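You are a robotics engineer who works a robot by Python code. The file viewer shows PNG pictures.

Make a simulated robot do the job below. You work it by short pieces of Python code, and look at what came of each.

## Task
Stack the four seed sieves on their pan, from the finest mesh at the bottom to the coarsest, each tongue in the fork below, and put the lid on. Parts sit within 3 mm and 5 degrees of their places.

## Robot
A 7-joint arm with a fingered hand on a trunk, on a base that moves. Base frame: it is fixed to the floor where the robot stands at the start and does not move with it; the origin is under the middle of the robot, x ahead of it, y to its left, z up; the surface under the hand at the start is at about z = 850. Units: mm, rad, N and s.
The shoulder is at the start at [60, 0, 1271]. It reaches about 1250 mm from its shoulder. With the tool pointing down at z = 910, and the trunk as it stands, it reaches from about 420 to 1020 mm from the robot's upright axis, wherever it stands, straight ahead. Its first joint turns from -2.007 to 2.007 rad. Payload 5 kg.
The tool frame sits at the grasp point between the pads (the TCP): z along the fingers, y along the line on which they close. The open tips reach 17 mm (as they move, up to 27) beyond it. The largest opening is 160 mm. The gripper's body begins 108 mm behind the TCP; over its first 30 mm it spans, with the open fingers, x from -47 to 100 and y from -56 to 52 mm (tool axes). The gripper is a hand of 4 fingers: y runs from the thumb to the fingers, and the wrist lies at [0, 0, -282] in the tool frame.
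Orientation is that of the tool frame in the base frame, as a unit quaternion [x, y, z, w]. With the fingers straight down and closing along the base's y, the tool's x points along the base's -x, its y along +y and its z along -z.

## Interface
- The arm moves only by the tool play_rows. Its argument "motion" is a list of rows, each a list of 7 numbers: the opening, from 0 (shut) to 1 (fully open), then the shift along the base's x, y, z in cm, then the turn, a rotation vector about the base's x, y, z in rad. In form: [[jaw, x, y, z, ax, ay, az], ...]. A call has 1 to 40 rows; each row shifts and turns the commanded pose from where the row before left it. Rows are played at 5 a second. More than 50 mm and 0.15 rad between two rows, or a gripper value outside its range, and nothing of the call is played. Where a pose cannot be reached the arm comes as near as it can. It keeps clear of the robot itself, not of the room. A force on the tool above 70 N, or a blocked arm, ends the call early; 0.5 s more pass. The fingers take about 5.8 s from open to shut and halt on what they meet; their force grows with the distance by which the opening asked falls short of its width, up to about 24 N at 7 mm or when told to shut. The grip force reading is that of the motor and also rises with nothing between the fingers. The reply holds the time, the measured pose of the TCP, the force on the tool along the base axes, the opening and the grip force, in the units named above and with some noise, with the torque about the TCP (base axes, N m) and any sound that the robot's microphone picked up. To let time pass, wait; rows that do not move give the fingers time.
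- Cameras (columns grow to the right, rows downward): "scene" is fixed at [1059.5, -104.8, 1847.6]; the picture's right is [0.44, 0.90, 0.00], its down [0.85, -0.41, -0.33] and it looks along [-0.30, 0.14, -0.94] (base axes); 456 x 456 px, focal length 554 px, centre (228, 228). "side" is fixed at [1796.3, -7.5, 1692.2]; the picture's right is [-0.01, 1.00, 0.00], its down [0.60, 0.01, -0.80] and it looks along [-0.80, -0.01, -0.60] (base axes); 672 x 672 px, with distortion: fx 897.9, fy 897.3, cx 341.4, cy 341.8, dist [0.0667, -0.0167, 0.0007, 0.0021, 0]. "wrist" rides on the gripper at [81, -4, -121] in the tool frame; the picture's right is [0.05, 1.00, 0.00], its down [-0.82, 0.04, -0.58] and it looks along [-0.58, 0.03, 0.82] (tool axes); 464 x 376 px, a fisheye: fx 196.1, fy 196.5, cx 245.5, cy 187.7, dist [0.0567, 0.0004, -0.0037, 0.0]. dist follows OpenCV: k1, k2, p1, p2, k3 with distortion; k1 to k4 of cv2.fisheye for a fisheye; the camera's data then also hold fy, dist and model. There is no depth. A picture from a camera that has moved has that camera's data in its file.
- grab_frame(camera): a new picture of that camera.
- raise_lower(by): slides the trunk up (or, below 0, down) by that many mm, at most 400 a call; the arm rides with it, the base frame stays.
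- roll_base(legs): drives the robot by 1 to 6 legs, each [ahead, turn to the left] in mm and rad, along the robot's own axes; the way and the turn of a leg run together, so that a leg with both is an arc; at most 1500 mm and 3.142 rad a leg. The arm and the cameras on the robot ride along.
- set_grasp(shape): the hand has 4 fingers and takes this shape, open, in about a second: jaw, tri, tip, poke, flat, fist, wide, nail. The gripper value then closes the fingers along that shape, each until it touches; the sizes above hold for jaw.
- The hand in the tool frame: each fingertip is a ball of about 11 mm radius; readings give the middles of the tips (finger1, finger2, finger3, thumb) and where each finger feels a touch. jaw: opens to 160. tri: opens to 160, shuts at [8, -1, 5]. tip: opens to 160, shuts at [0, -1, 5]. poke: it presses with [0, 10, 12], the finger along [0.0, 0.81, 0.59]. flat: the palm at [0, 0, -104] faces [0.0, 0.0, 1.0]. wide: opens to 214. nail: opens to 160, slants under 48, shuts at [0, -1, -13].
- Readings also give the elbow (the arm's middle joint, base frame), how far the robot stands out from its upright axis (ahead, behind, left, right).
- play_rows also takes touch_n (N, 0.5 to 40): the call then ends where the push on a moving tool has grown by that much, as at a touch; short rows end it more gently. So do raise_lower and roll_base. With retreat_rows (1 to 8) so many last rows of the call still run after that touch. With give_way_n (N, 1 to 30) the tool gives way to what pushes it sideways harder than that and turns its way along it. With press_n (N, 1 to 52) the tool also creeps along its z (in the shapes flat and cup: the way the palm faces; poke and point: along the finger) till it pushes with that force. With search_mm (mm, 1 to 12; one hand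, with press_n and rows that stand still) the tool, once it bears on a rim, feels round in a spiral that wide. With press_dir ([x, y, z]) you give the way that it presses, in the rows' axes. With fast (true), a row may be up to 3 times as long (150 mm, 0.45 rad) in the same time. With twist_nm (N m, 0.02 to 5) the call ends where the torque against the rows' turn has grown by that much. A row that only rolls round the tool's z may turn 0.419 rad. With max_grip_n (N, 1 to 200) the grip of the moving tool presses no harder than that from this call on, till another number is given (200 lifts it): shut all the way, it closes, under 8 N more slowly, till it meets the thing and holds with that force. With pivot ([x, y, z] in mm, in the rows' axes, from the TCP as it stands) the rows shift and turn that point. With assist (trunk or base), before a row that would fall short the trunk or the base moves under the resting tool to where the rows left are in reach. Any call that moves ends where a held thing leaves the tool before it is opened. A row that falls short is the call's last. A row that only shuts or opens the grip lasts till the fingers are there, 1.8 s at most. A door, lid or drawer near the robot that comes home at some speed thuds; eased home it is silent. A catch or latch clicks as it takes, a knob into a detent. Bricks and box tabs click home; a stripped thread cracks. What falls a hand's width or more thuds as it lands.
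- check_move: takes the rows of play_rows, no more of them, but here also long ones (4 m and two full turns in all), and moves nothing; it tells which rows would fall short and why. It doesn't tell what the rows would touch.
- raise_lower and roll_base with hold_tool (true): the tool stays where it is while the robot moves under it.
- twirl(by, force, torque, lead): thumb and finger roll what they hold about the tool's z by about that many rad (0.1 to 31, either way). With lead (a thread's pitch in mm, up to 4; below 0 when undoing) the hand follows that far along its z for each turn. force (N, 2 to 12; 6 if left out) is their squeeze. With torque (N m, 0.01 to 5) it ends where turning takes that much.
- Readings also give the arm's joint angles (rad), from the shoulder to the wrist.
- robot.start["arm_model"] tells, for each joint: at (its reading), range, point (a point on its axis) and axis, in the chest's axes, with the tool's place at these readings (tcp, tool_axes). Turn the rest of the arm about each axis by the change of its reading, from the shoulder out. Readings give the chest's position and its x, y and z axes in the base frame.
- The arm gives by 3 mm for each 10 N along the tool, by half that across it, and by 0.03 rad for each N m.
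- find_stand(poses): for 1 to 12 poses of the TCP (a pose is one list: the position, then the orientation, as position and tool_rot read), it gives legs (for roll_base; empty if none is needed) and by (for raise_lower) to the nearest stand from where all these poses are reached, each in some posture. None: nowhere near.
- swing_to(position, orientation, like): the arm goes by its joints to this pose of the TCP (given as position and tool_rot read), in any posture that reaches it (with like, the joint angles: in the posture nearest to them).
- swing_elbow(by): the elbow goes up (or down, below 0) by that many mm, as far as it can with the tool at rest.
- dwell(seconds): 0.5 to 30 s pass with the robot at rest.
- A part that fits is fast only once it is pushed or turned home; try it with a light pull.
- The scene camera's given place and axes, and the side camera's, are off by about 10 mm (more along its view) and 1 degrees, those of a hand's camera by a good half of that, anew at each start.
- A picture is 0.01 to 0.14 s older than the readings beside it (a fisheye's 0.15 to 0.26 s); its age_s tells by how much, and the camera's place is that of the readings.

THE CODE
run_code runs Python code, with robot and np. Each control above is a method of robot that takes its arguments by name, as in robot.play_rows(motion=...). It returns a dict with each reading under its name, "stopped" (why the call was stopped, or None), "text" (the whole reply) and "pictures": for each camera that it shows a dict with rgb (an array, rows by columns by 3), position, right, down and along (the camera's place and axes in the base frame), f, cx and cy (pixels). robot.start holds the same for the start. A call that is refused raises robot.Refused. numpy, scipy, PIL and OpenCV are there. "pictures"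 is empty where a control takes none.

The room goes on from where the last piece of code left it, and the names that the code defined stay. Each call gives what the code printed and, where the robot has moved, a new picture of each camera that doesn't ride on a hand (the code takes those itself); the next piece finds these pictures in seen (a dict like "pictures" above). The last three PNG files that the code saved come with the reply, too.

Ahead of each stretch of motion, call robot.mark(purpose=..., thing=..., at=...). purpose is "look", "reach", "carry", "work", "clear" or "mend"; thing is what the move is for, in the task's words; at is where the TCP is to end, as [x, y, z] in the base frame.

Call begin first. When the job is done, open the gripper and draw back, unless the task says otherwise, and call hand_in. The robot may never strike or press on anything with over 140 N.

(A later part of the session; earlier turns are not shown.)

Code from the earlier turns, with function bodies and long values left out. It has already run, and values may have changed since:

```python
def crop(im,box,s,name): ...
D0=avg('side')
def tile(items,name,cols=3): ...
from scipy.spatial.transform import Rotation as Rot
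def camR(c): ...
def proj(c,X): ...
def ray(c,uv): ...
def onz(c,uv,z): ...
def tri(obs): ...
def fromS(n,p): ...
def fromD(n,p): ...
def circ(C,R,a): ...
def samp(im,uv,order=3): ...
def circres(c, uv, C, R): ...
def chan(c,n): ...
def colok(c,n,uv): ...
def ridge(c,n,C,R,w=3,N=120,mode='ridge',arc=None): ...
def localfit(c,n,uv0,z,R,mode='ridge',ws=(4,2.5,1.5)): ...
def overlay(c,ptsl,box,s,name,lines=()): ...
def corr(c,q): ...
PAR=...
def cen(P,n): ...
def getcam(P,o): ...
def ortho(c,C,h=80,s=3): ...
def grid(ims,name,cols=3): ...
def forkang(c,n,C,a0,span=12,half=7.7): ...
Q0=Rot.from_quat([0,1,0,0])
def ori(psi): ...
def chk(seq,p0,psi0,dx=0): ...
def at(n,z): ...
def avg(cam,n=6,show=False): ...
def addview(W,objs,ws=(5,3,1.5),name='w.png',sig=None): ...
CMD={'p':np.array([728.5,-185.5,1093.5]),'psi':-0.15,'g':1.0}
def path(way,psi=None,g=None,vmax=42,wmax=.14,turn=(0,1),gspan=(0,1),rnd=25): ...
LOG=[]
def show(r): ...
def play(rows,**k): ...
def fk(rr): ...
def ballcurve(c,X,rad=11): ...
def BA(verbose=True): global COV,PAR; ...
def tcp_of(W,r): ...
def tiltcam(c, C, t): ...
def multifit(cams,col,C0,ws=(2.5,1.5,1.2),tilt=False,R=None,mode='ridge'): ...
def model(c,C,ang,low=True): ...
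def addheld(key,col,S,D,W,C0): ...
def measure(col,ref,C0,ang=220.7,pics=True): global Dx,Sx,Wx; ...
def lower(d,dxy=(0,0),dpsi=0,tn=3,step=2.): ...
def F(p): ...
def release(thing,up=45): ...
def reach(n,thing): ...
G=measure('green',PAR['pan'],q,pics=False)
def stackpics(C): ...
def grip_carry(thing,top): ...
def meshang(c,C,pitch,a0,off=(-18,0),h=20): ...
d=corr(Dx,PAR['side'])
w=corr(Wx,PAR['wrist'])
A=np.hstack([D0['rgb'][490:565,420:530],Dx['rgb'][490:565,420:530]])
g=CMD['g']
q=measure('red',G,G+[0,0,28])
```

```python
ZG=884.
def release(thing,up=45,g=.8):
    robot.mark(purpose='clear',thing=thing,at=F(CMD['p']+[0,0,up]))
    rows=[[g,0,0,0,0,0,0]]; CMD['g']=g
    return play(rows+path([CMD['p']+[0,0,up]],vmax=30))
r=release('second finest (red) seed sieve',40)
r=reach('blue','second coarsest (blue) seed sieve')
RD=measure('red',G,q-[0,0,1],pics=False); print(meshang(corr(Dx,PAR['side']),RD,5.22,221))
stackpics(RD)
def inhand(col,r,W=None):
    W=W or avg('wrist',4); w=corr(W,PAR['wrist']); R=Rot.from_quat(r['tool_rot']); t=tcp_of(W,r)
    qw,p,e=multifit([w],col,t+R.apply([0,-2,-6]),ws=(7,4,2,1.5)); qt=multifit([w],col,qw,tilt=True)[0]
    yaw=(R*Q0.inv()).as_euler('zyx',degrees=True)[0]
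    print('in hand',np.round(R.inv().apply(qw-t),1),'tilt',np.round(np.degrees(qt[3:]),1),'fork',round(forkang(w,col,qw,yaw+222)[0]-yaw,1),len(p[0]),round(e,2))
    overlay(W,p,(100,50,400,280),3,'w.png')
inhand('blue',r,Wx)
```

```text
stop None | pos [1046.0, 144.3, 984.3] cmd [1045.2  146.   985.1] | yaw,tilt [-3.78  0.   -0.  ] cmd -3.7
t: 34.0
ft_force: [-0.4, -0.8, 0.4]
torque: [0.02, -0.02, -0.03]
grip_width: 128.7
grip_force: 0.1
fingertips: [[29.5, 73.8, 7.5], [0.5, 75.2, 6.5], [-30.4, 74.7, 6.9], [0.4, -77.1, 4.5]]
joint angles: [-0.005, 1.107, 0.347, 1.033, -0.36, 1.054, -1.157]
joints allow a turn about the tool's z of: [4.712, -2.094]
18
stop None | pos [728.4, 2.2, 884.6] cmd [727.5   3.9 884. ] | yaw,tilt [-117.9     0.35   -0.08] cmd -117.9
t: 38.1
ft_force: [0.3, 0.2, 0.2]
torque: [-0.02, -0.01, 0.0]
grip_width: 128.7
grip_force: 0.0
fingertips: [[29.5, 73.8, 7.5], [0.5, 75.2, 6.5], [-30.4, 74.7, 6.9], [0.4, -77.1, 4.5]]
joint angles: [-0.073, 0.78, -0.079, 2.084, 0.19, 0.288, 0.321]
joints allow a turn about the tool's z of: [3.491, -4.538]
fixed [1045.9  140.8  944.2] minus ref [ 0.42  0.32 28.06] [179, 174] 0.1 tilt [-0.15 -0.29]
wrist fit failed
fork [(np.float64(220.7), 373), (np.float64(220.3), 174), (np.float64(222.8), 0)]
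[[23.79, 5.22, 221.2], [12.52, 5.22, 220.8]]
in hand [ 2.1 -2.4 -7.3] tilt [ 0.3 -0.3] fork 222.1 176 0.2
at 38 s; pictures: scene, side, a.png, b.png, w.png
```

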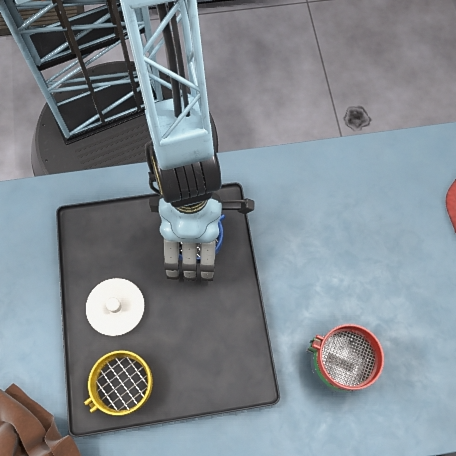

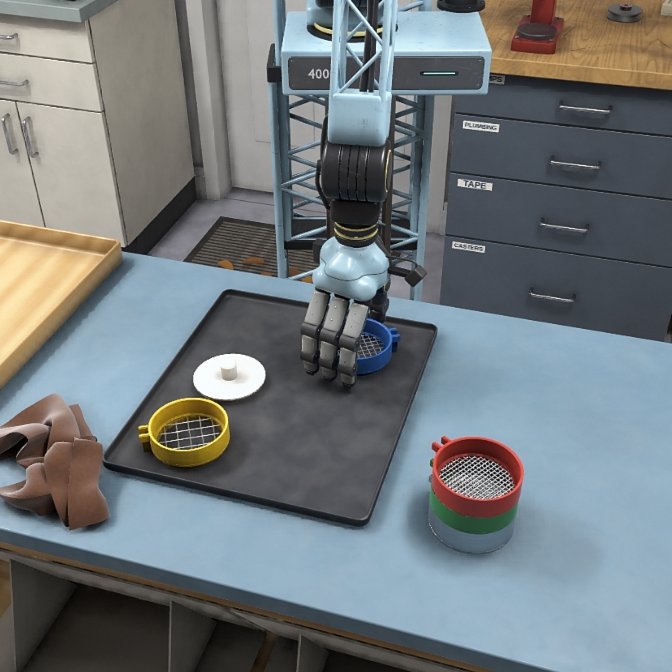

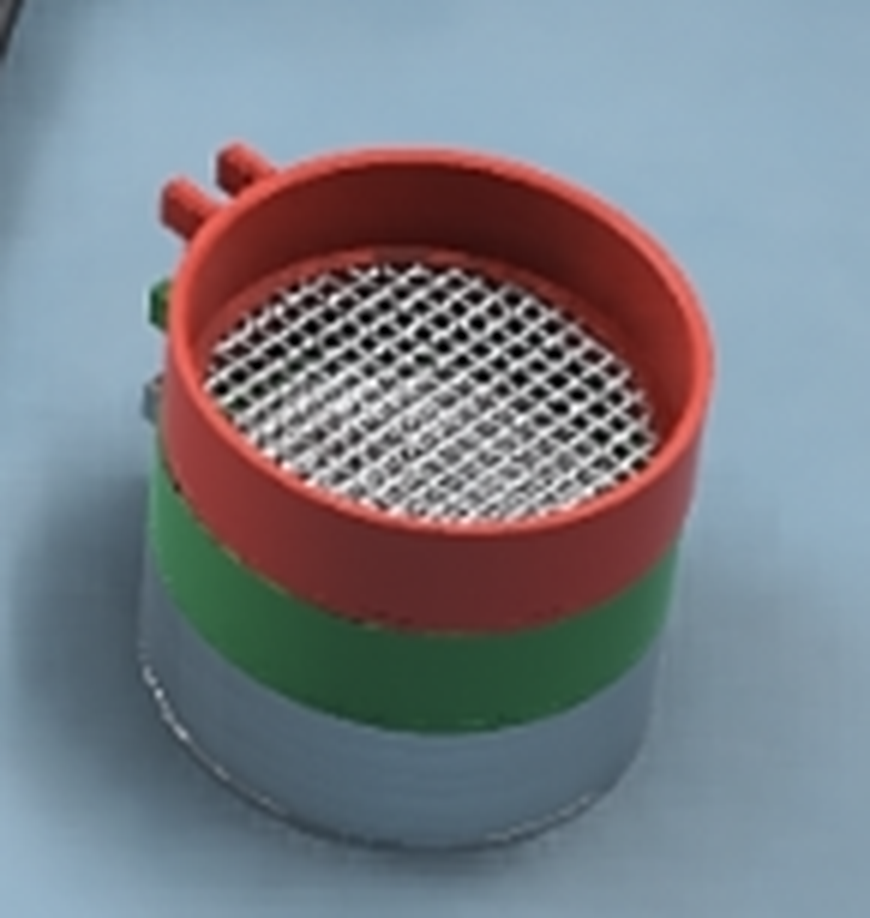

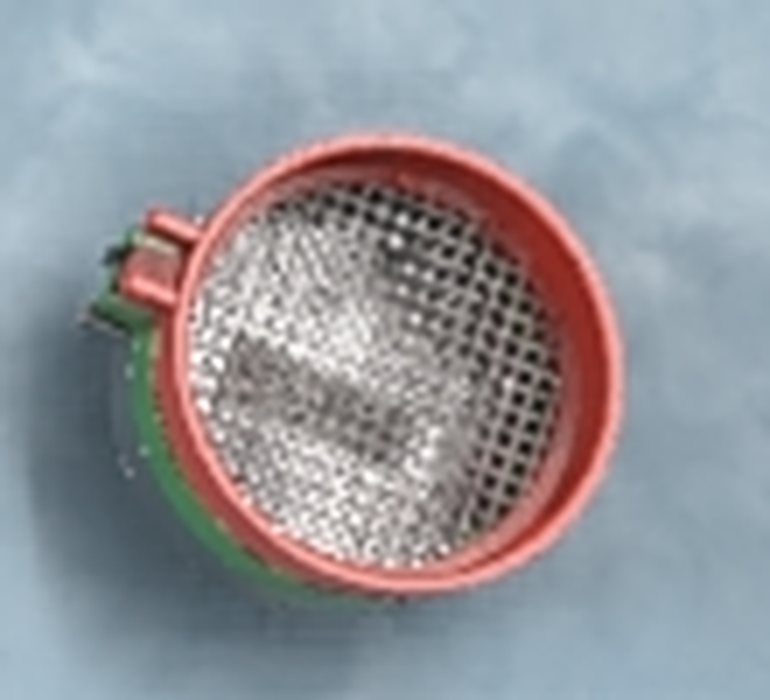

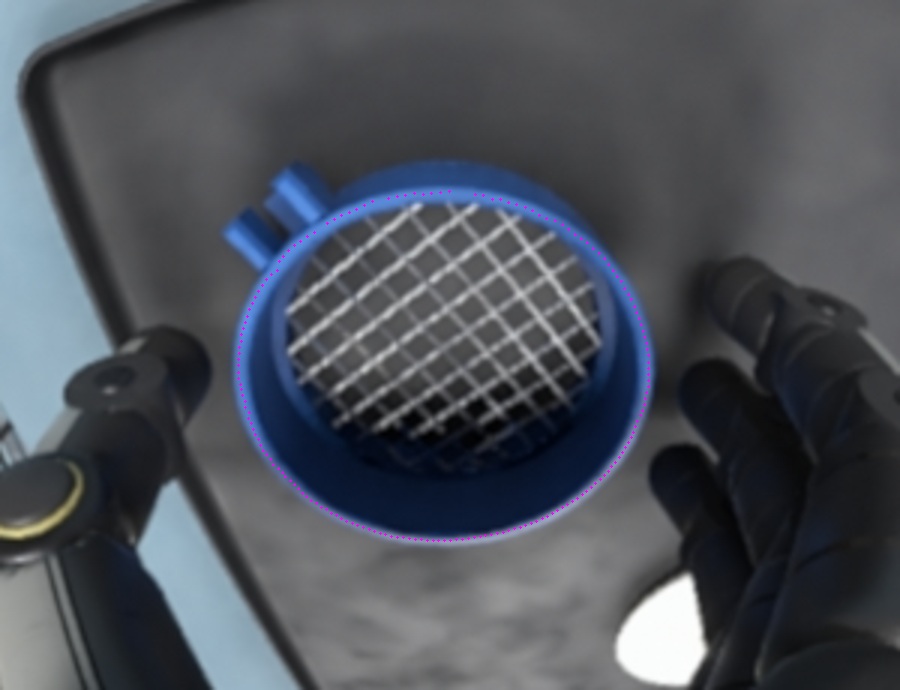

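```python
s=ori(CMD['psi']).apply([2.2,-.8,0])/10
r=play([[.77,float(s[0]),float(s[1]),0,0,0,0],[.35,0,0,0,0,0,0]],max_grip_n=16)
inhand('blue',r)
```

```text
stop None | pos [728.6, 4.4, 883.3] cmd [727.8   6.2 884. ] | yaw,tilt [-117.9     0.2    -0.12] cmd -117.9
t: 39.9
ft_force: [0.6, -0.1, 0.4]
torque: [-0.04, 0.02, 0.03]
grip_width: 88.9
grip_force: 16.2
fingertips: [[29.9, 48.6, 6.5], [-0.1, 57.7, 5.5], [-30.2, 49.6, 6.5], [-0.4, -63.2, 4.0]]
touch: [[25.7, 43.4, 6.1], [0.4, 49.4, 5.4], [-25.5, 43.2, 6.3], [-1.2, -52.6, 1.7]]
joint angles: [-0.079, 0.778, -0.079, 2.086, 0.19, 0.286, 0.325]
joints allow a turn about the tool's z of: [3.491, -4.538]
in hand [ 0.5 -2.5 -8. ] tilt [1.3 0. ] fork 222.1 171 0.28
at 40 s; pictures: scene, side, w.png
```

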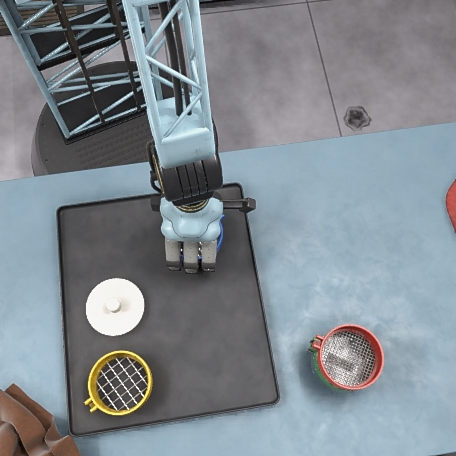

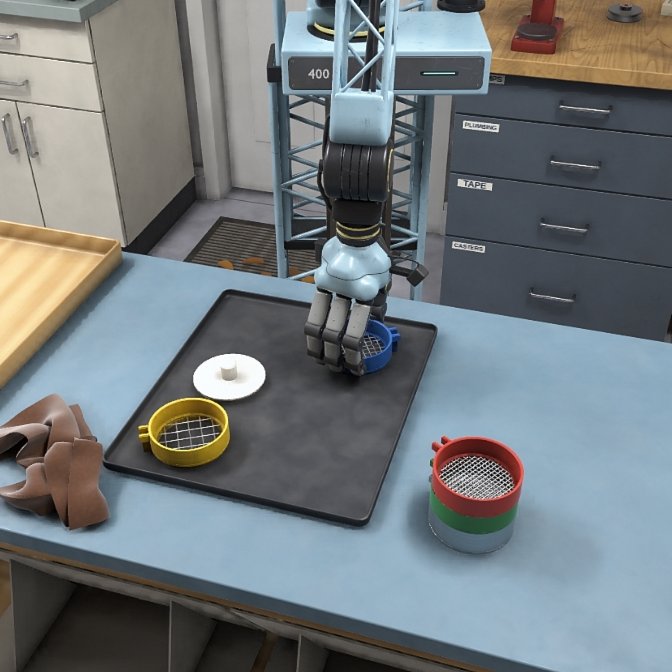

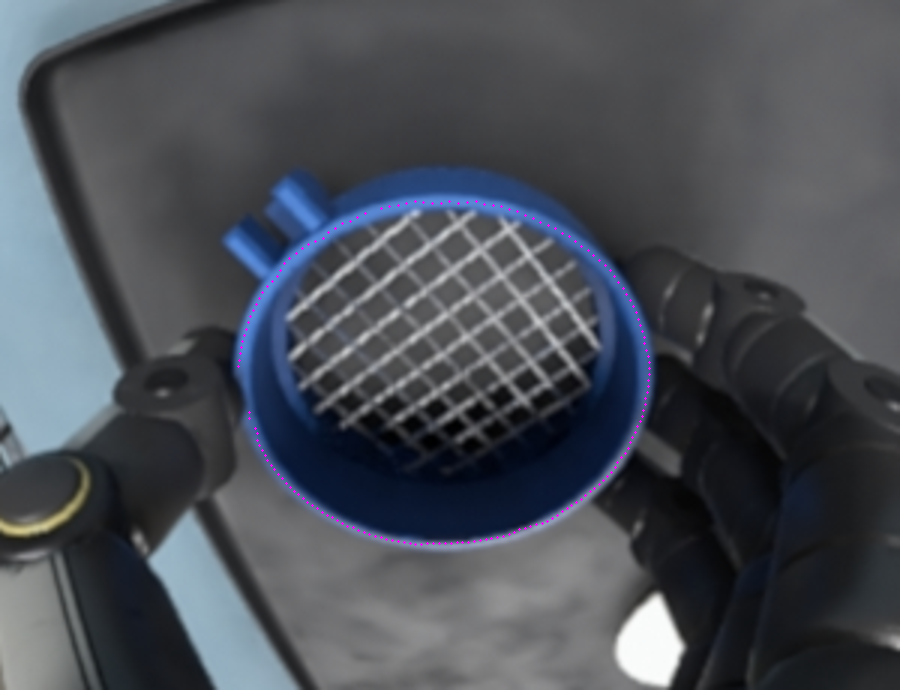

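```python
def carry(thing,top,xy,ps,ih=8,gap=45):
    zh=top[2]+gap-ih; t=np.array([*xy,zh])
    robot.mark(purpose='carry',thing=thing,at=F(t-[0,0,gap-28]))
    d=t-CMD['p']; d[2]=0; d/=np.linalg.norm(d)
    rows=path([CMD['p']+[0,0,60],t-d*130+[0,0,20],t+[0,0,20],t],ps,turn=(.1,.9),rnd=20,vmax=28,wmax=.115); print(len(rows))
    c=robot.check_move(motion=rows)['text']
    if not c.startswith('every row'): print(c); return
    return play(rows)
r=carry('second coarsest (blue) seed sieve',RD,(1047,145),-1.2)
q=measure('blue',RD,RD+[0,0,45]); print(meshang(corr(Dx,PAR['side']),q,8.96,221)); inhand('blue',r,Wx)
```

```text
23
stop None | pos [1046.5, 144.4, 980.1] cmd [1047.   145.   981.2] | yaw,tilt [-1.37 -0.35  0.23] cmd -1.2
t: 45.1
ft_force: [-0.4, 0.6, -0.8]
torque: [-0.01, -0.02, 0.01]
grip_width: 88.8
grip_force: 15.5
fingertips: [[29.9, 48.6, 6.5], [0.6, 58.0, 4.8], [-30.2, 49.6, 6.5], [-0.4, -63.2, 4.0]]
touch: [[25.9, 42.2, 6.6], [0.1, 49.2, 5.1], [-25.8, 42.2, 5.7], [-1.0, -54.1, 3.0]]
joint angles: [0.007, 1.114, 0.37, 1.037, -0.38, 1.047, -1.19]
joints allow a turn about the tool's z of: [4.712, -2.094]
fixed [1046.1  140.9  989. ] minus ref [ 0.17  0.08 44.83] [70, 136] 0.21 tilt [-0.01 -0.04]
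wrist [1047.4  141.6  988.5] tilt [0.03 1.32]
fork [(np.float64(220.0), 136), (np.float64(216.9), 171), (np.float64(220.7), 222)]
[[16.73, 9.07, 221.6], [11.14, 9.41, 219.0]]
in hand [-0.5 -2.8 -6.7] tilt [-0.   1.4] fork 222.1 124 0.27
at 45 s; pictures: scene, side, a.png, b.png, w.png
```

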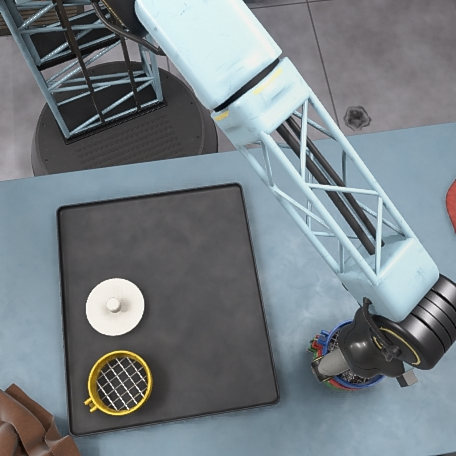

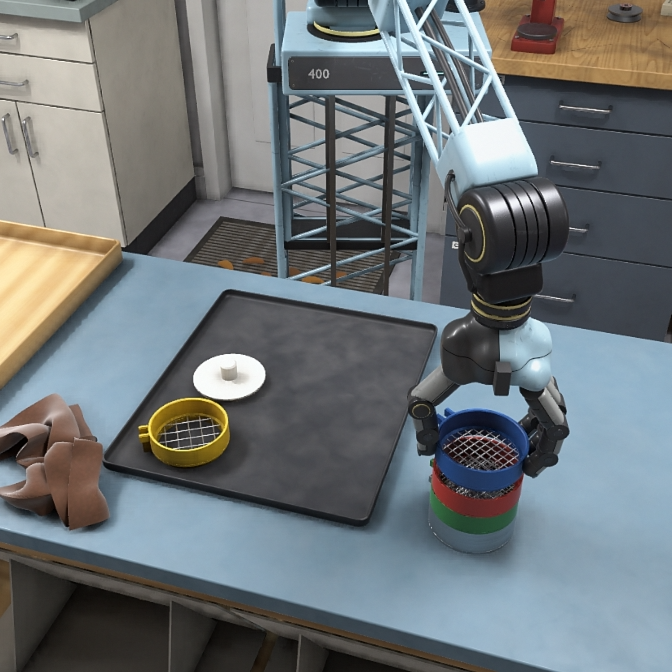

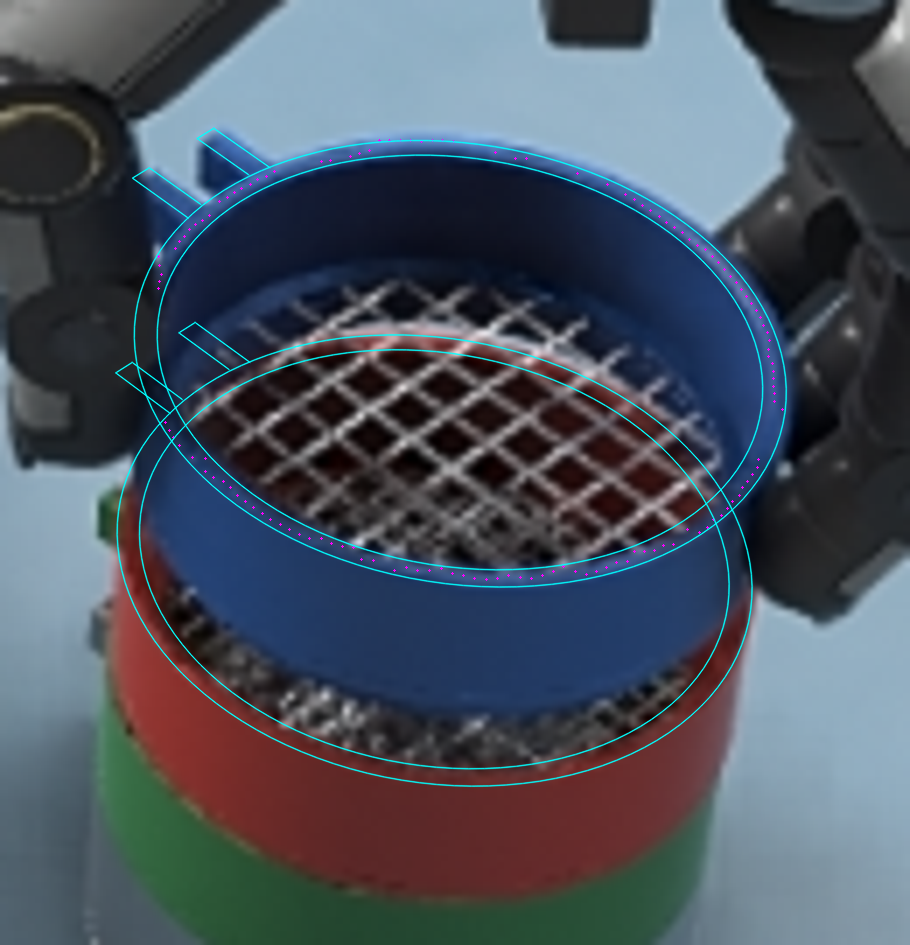

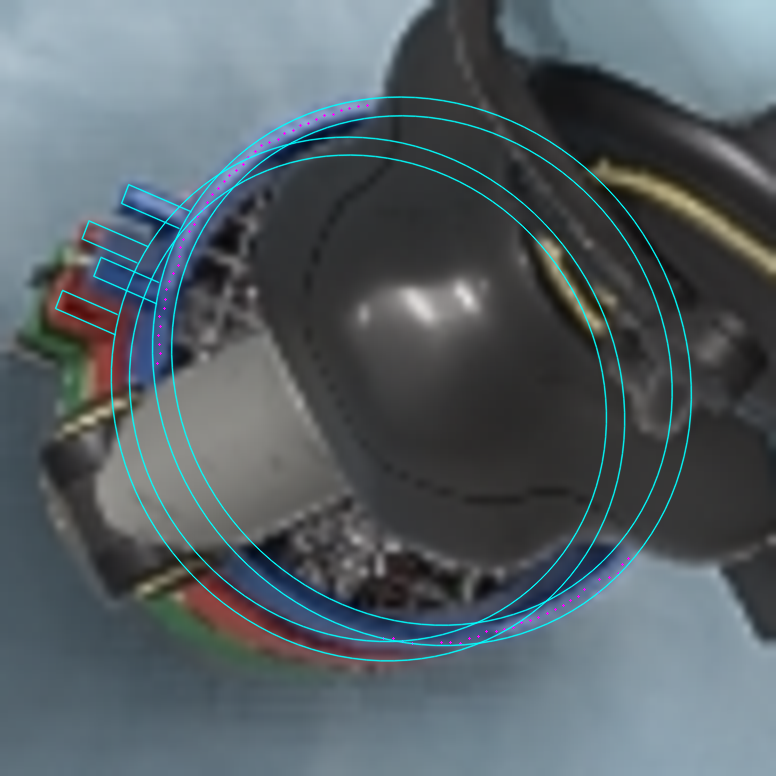

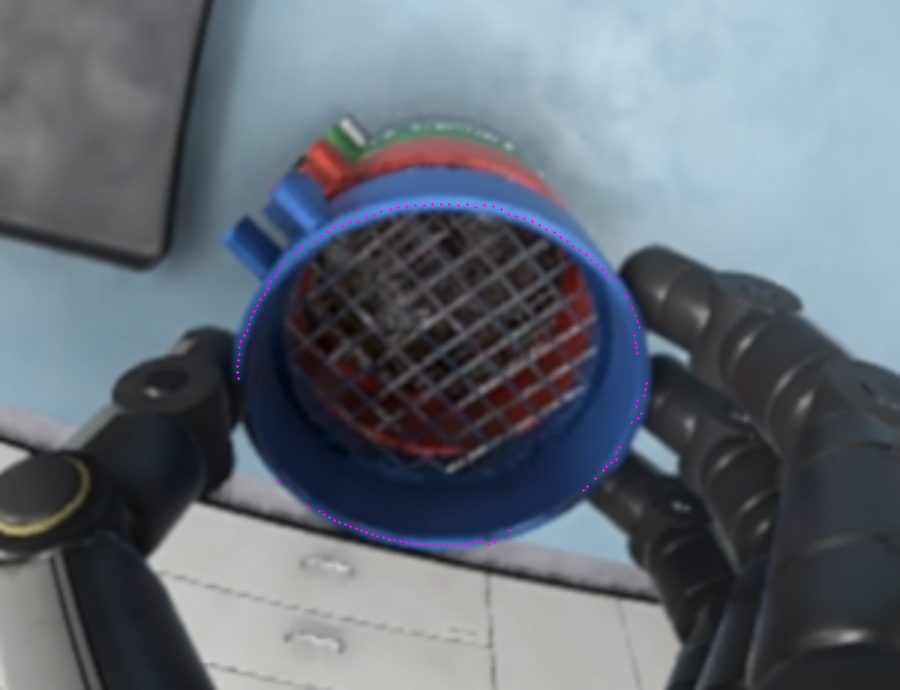

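```python
def lower(d,dxy=(0,0),dpsi=0,tn=3.5):
    st=[3.5,3.5,3]; rest=d-10; n=int(np.ceil(rest/2)); st+=[rest/n]*n; g=CMD['g']
    rows=[[g,0,0,-s/10,0,0,0] for s in st]
    for i in range(2): rows[i][1]=dxy[0]/20; rows[i][2]=dxy[1]/20; rows[i][6]=np.radians(dpsi)/2
    r=play([F(w) for w in rows],touch_n=tn)
    if r['stopped']: CMD['p'][2]=r['position'][2]
    return r
r=lower(21,(-.3,-.2),.3)
q=measure('blue',RD,np.array([*RD[:2],r['position'][2]+8]))
```

```text
stop stopped in row 9: the force on the tool changed by as much as was asked; the commanded pose now lies on the row's line, as far along as the tool got | pos [1046.8, 145.2, 963.2] cmd [1046.7  144.8  960.2] | yaw,tilt [-0.8  -0.12  0.11] cmd -0.9
t: 47.7
ft_force: [-1.1, -0.1, 1.1]
torque: [0.04, -0.04, -0.05]
grip_width: 88.5
grip_force: 15.7
fingertips: [[29.9, 48.6, 6.5], [0.6, 58.0, 4.8], [-30.2, 49.6, 6.5], [-0.4, -63.2, 4.0]]
touch: [[25.8, 42.0, 6.1], [-0.5, 49.0, 5.3], [-25.6, 42.8, 6.2], [-0.6, -53.7, 2.3]]
joint angles: [0.003, 1.136, 0.367, 1.028, -0.386, 1.035, -1.199]
joints allow a turn about the tool's z of: [4.712, -2.094]
stopped in row 9: the force on the tool changed by as much as was asked; the commanded pose now lies on the row's line, as far along as the tool got
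fixed [1046.7  140.3  972.2] minus ref [ 0.78 -0.55 28.04] [67, 137] 0.2 tilt [-0.53 -0.34]
wrist [1047.7  140.9  974.1] tilt [ 0.04 -0.44]
fork [(np.float64(220.5), 143), (np.float64(217.5), 199), (np.float64(220.4), 241)]
at 48 s; pictures: scene, side, a.png, b.png, w.png
```

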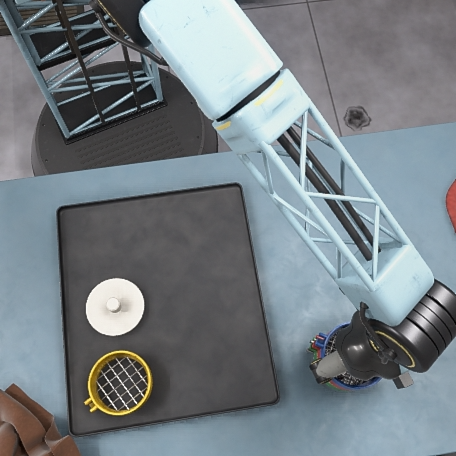

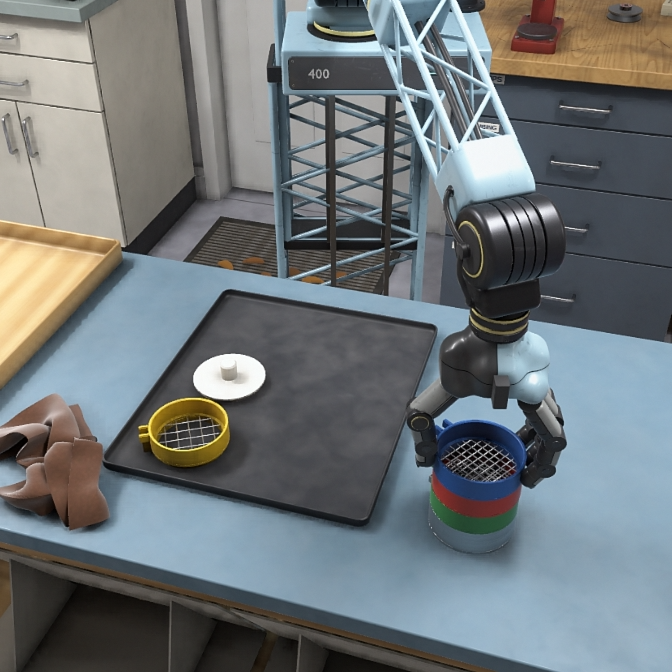

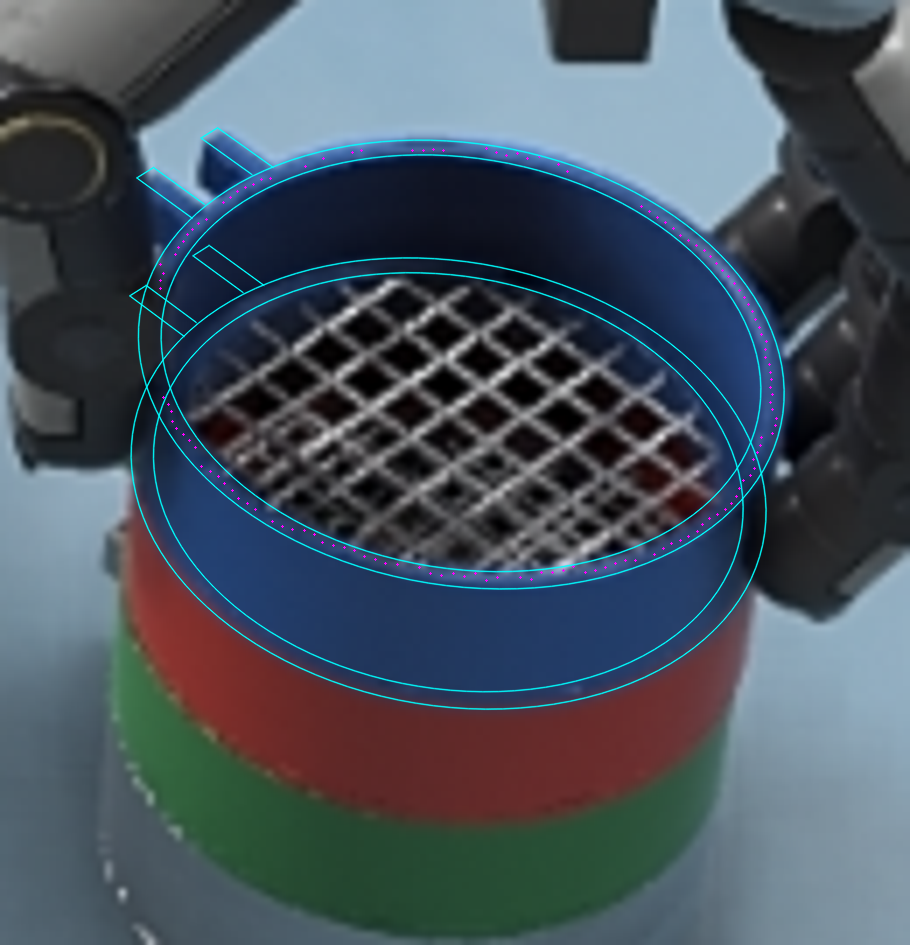

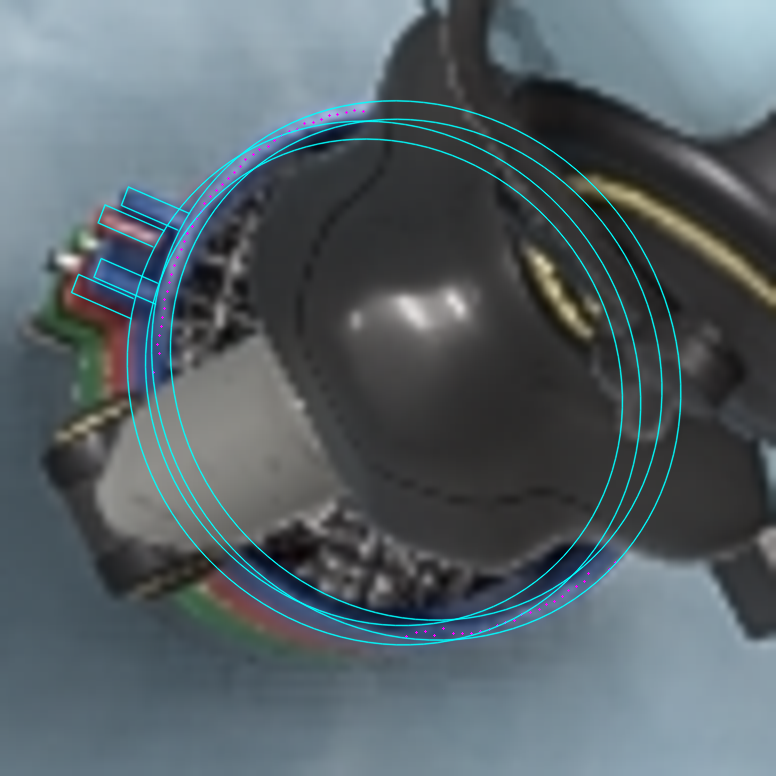

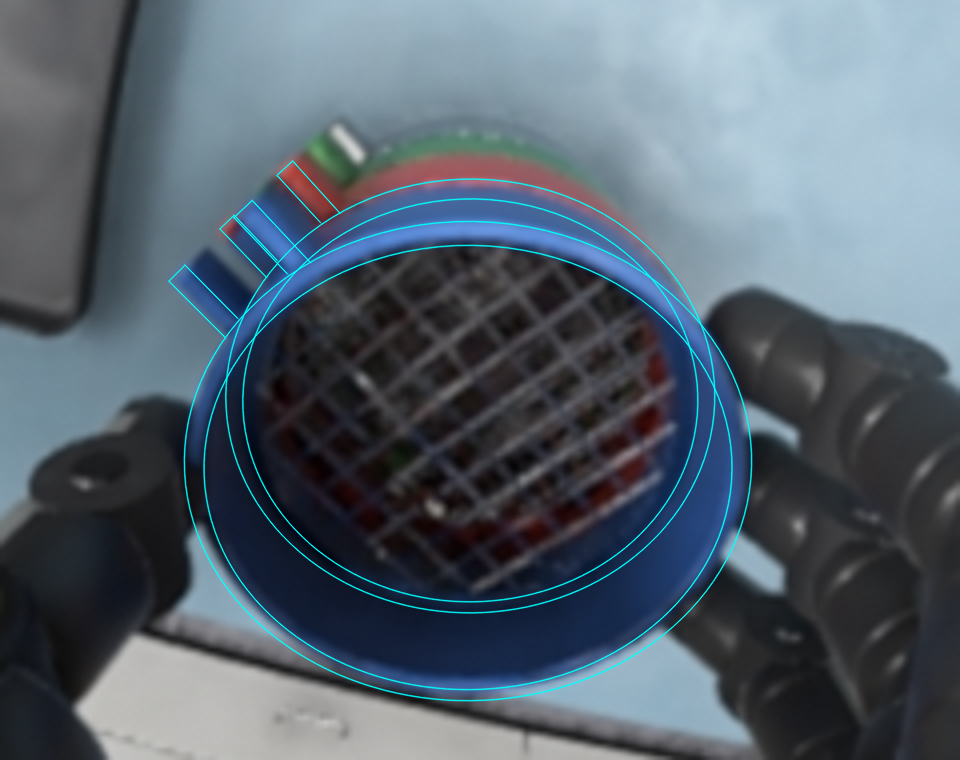

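```python
ZG=886.
r=release('second coarsest (blue) seed sieve',45,g=.78)
r=reach('yellow','coarsest (yellow) seed sieve')
BL=measure('blue',RD,q,pics=False); print(meshang(corr(Dx,PAR['side']),BL,8.96,221))
stackpics(BL)
if r: inhand('yellow',r,Wx)
```

```text
stop None | pos [1047.4, 143.9, 1007.5] cmd [1046.7  144.8 1008.2] | yaw,tilt [-0.8  -0.11 -0.  ] cmd -0.9
t: 50.4
ft_force: [0.5, 0.0, -0.1]
torque: [0.01, -0.03, 0.0]
grip_width: 125.9
grip_force: 0.0
fingertips: [[29.9, 72.3, 6.6], [0.4, 73.4, 6.6], [-29.3, 73.6, 6.5], [-0.9, -74.8, 3.8]]
joint angles: [0.007, 1.086, 0.374, 1.03, -0.375, 1.084, -1.204]
joints allow a turn about the tool's z of: [4.712, -1.92]
14
stop None | pos [914.2, -220.2, 887.0] cmd [ 913.4 -219.   886. ] | yaw,tilt [61.18  0.06  0.1 ] cmd 61.5
t: 53.6
ft_force: [0.1, 0.1, -0.1]
torque: [0.0, -0.02, -0.01]
grip_width: 125.9
grip_force: 0.1
fingertips: [[29.5, 73.0, 7.2], [0.4, 73.4, 6.6], [-29.3, 73.6, 6.5], [-0.9, -74.8, 3.8]]
joint angles: [0.618, 1.086, 0.524, 1.461, -0.675, 0.782, -2.48]
joints allow a turn about the tool's z of: [6.283, -0.698]
fixed [1046.6  140.8  972.2] minus ref [ 0.64 -0.06 28.02] [180, 175] 0.1 tilt [ 0.04 -0.36]
wrist fit failed
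fork [(np.float64(221.1), 399), (np.float64(218.9), 195), (np.float64(229.6), 1)]
[[22.87, 9.07, 221.2], [16.85, 9.07, 221.2]]
in hand [-0.3 -1.3 -4.8] tilt [-1.4  1.1] fork 221.7 147 0.11
at 54 s; pictures: scene, side, a.png, b.png, w.png
```

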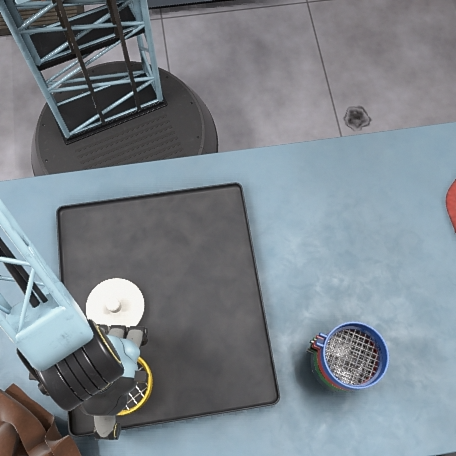

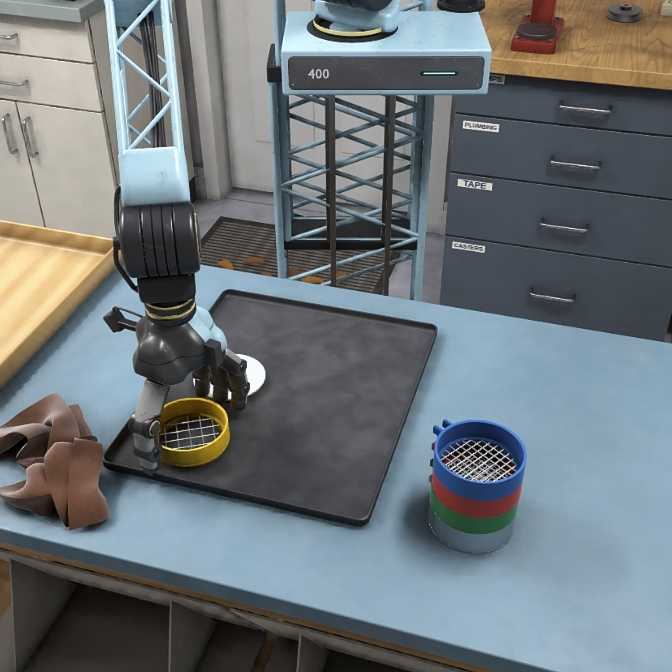

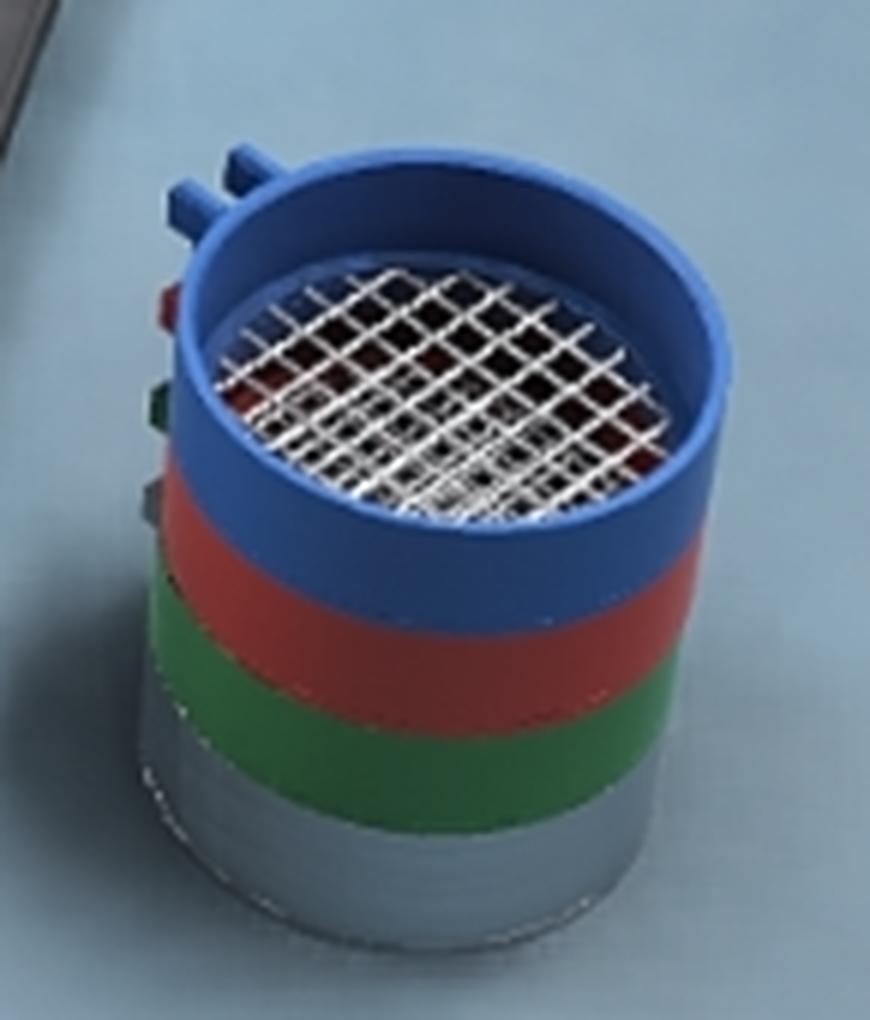

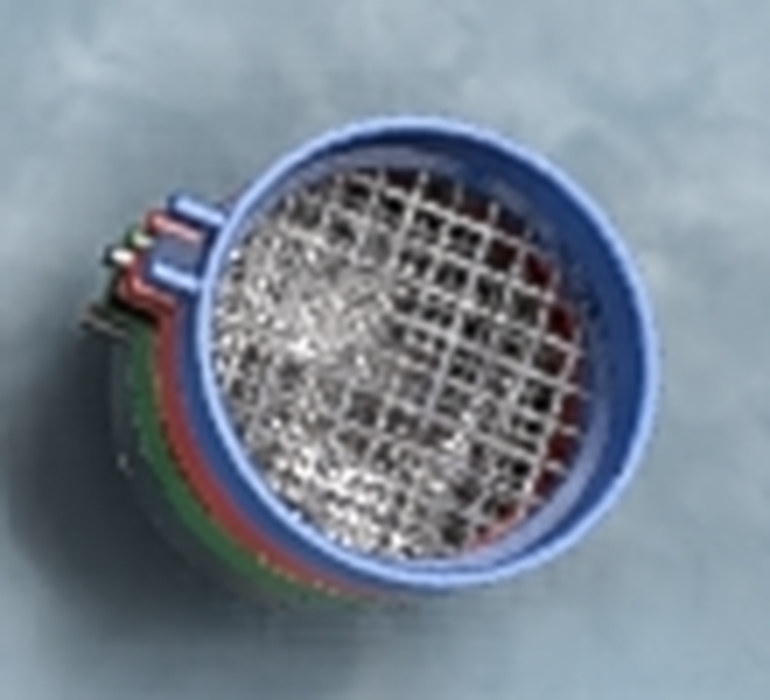

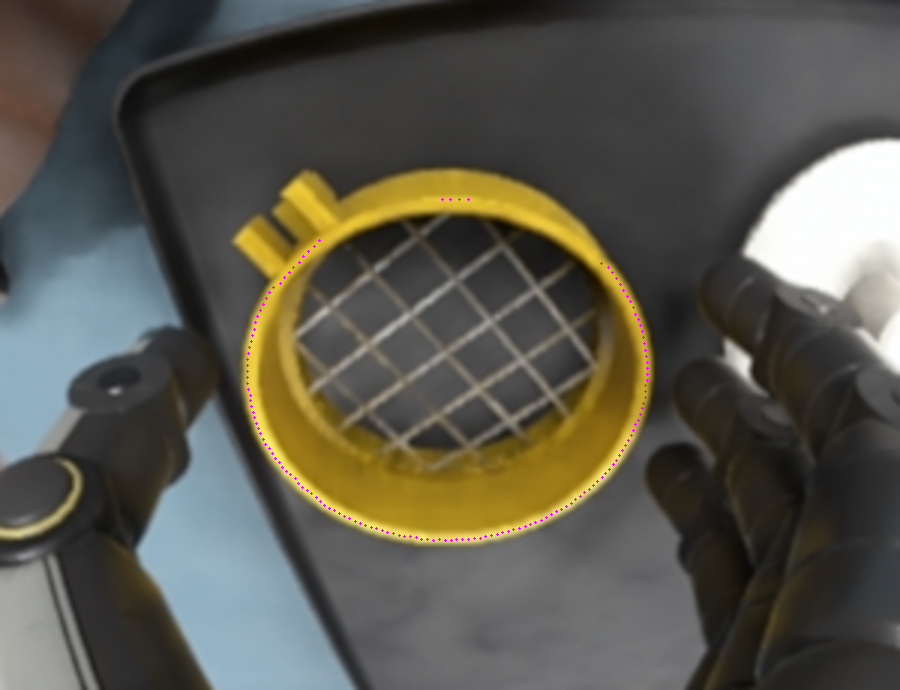

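```python
r=play([[.745,0,0,0,0,0,0],[.71,0,0,-.15,0,0,0],[.35,0,0,0,0,0,0]],max_grip_n=16)
inhand('yellow',r)
if r['grip_force']>10 and 84<r['grip_width']<96:
    r=carry('coarsest (yellow) seed sieve',BL,(1046.5,144.3),-.8,ih=7)
    q=measure('yellow',BL,BL+[0,0,45]); inhand('yellow',r,Wx)
```

```text
stop None | pos [914.9, -218.6, 885.0] cmd [ 913.4 -219.   884.5] | yaw,tilt [61.69  0.06  0.1 ] cmd 61.5
t: 56.2
ft_force: [0.1, 0.6, 0.5]
torque: [-0.01, -0.01, -0.02]
grip_width: 89.2
grip_force: 16.2
fingertips: [[30.0, 49.3, 5.3], [0.5, 59.1, 5.8], [-30.4, 51.0, 5.6], [0.8, -62.0, 3.9]]
touch: [[26.0, 42.3, 6.0], [0.6, 50.6, 6.0], [-27.1, 43.7, 5.8], [-1.1, -53.2, 4.1]]
joint angles: [0.62, 1.087, 0.524, 1.461, -0.679, 0.78, -2.485]
joints allow a turn about the tool's z of: [6.283, -0.698]
in hand [-2.6 -1.9 -5.9] tilt [-1.9  0.9] fork 221.2 153 0.31
19
stop None | pos [1045.1, 144.4, 1010.0] cmd [1046.5  144.3 1010.2] | yaw,tilt [-0.69 -0.12  0.23] cmd -0.8
t: 60.5
ft_force: [-0.8, -0.5, -0.6]
torque: [0.03, -0.05, 0.0]
grip_width: 89.2
grip_force: 16.3
fingertips: [[30.0, 49.3, 5.3], [0.0, 58.1, 6.4], [-30.4, 51.0, 5.6], [0.8, -62.0, 3.9]]
touch: [[26.1, 42.6, 6.0], [0.4, 50.2, 5.7], [-26.8, 44.1, 6.1], [-1.0, -52.3, 3.6]]
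joint angles: [0.003, 1.08, 0.365, 1.033, -0.363, 1.082, -1.211]
joints allow a turn about the tool's z of: [4.712, -1.92]
fixed [1047.4  142.1 1017.9] minus ref [ 0.79  1.3  45.69] [86, 155] 0.22 tilt [-0.59 -0.12]
wrist [1050.   140.8 1014.8] tilt [-1.24  0.72]
fork [(np.float64(221.3), 313), (np.float64(221.1), 207), (np.float64(220.6), 317)]
in hand [-3.1 -3.1 -4.4] tilt [-1.2  0.7] fork 221.3 147 0.3
at 60 s; pictures: scene, side, a.png, b.png, w.png
```

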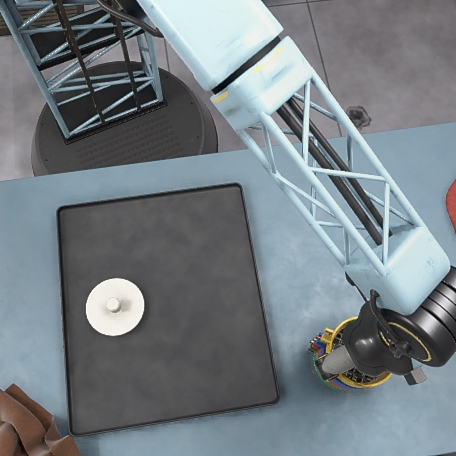

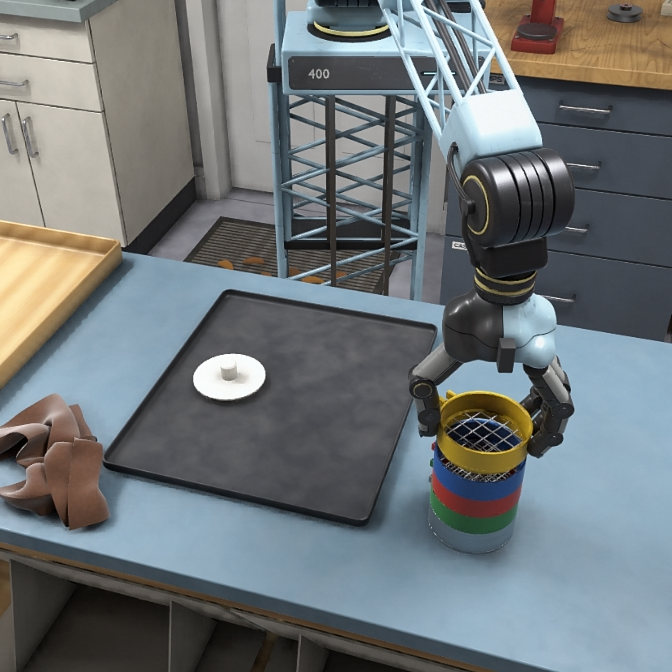

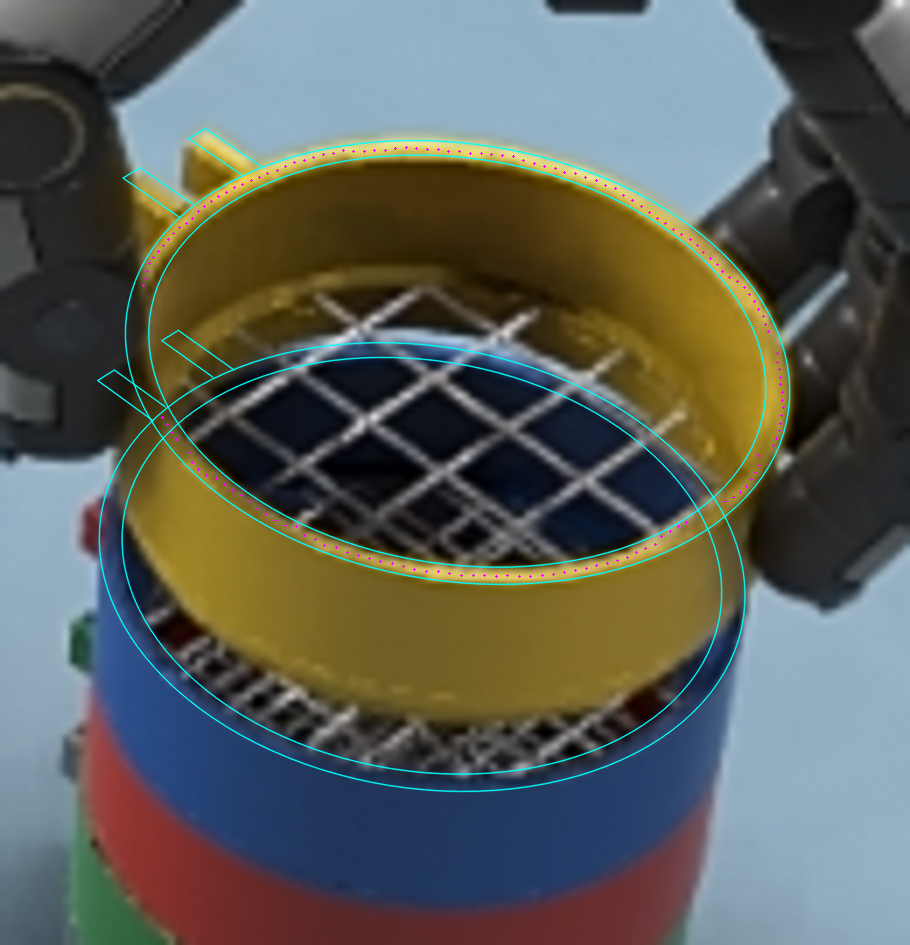

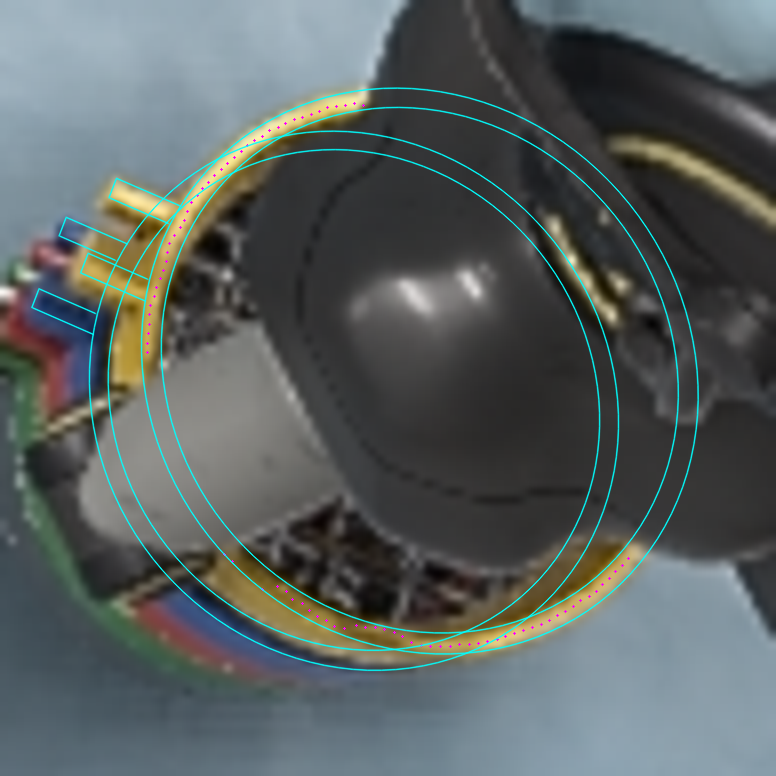

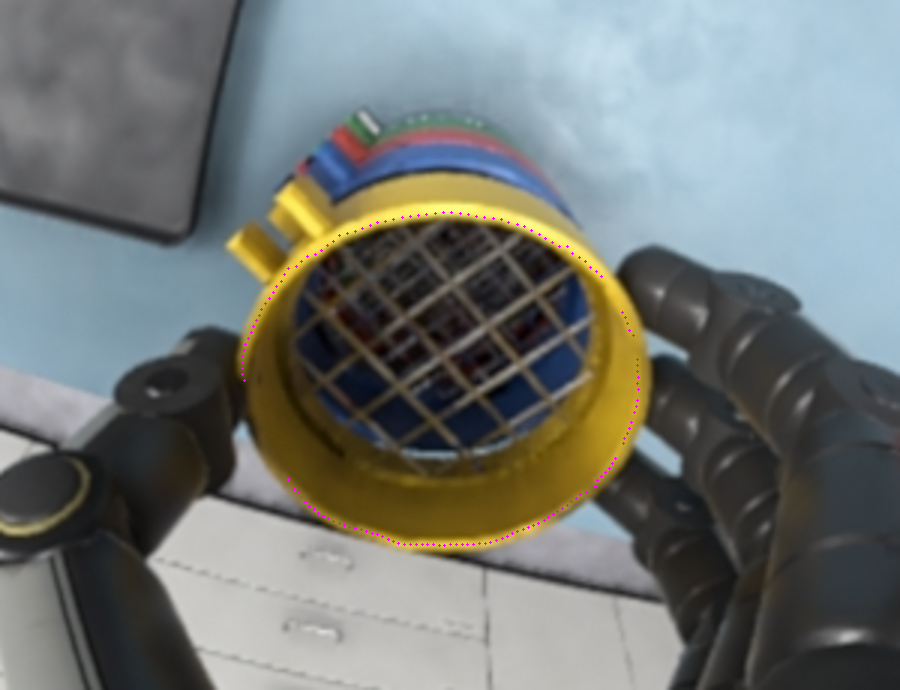

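```python
r=lower(22,(-1.3,-1.0),-.5)
q=measure('yellow',BL,np.array([*BL[:2],r['position'][2]+7.7]))
```

```text
stop stopped in row 9: the force on the tool changed by as much as was asked; the commanded pose now lies on the row's line, as far along as the tool got | pos [1047.3, 143.5, 992.3] cmd [1045.2  143.3  988.2] | yaw,tilt [-1.26 -0.12  0.23] cmd -1.3
t: 62.9
ft_force: [0.0, 0.6, 0.7]
torque: [0.04, -0.02, 0.02]
grip_width: 89.1
grip_force: 16.2
fingertips: [[30.0, 49.3, 5.3], [0.0, 58.1, 6.4], [-30.4, 51.0, 5.6], [0.8, -62.0, 3.9]]
touch: [[26.6, 42.4, 6.2], [-0.6, 49.1, 7.1], [-26.7, 43.8, 6.2], [-0.8, -52.6, 3.4]]
joint angles: [0.003, 1.1, 0.36, 1.035, -0.363, 1.061, -1.204]
joints allow a turn about the tool's z of: [4.712, -2.094]
stopped in row 9: the force on the tool changed by as much as was asked; the commanded pose now lies on the row's line, as far along as the tool got
fixed [1047.6  140.3 1000.5] minus ref [ 0.97 -0.51 28.29] [77, 161] 0.2 tilt [ 0.03 -0.06]
wrist [1050.4  139.4  999.1] tilt [-0.92  0.57]
fork [(np.float64(220.9), 309), (np.float64(220.6), 206), (np.float64(219.8), 317)]
at 63 s; pictures: scene, side, a.png, b.png, w.png
```

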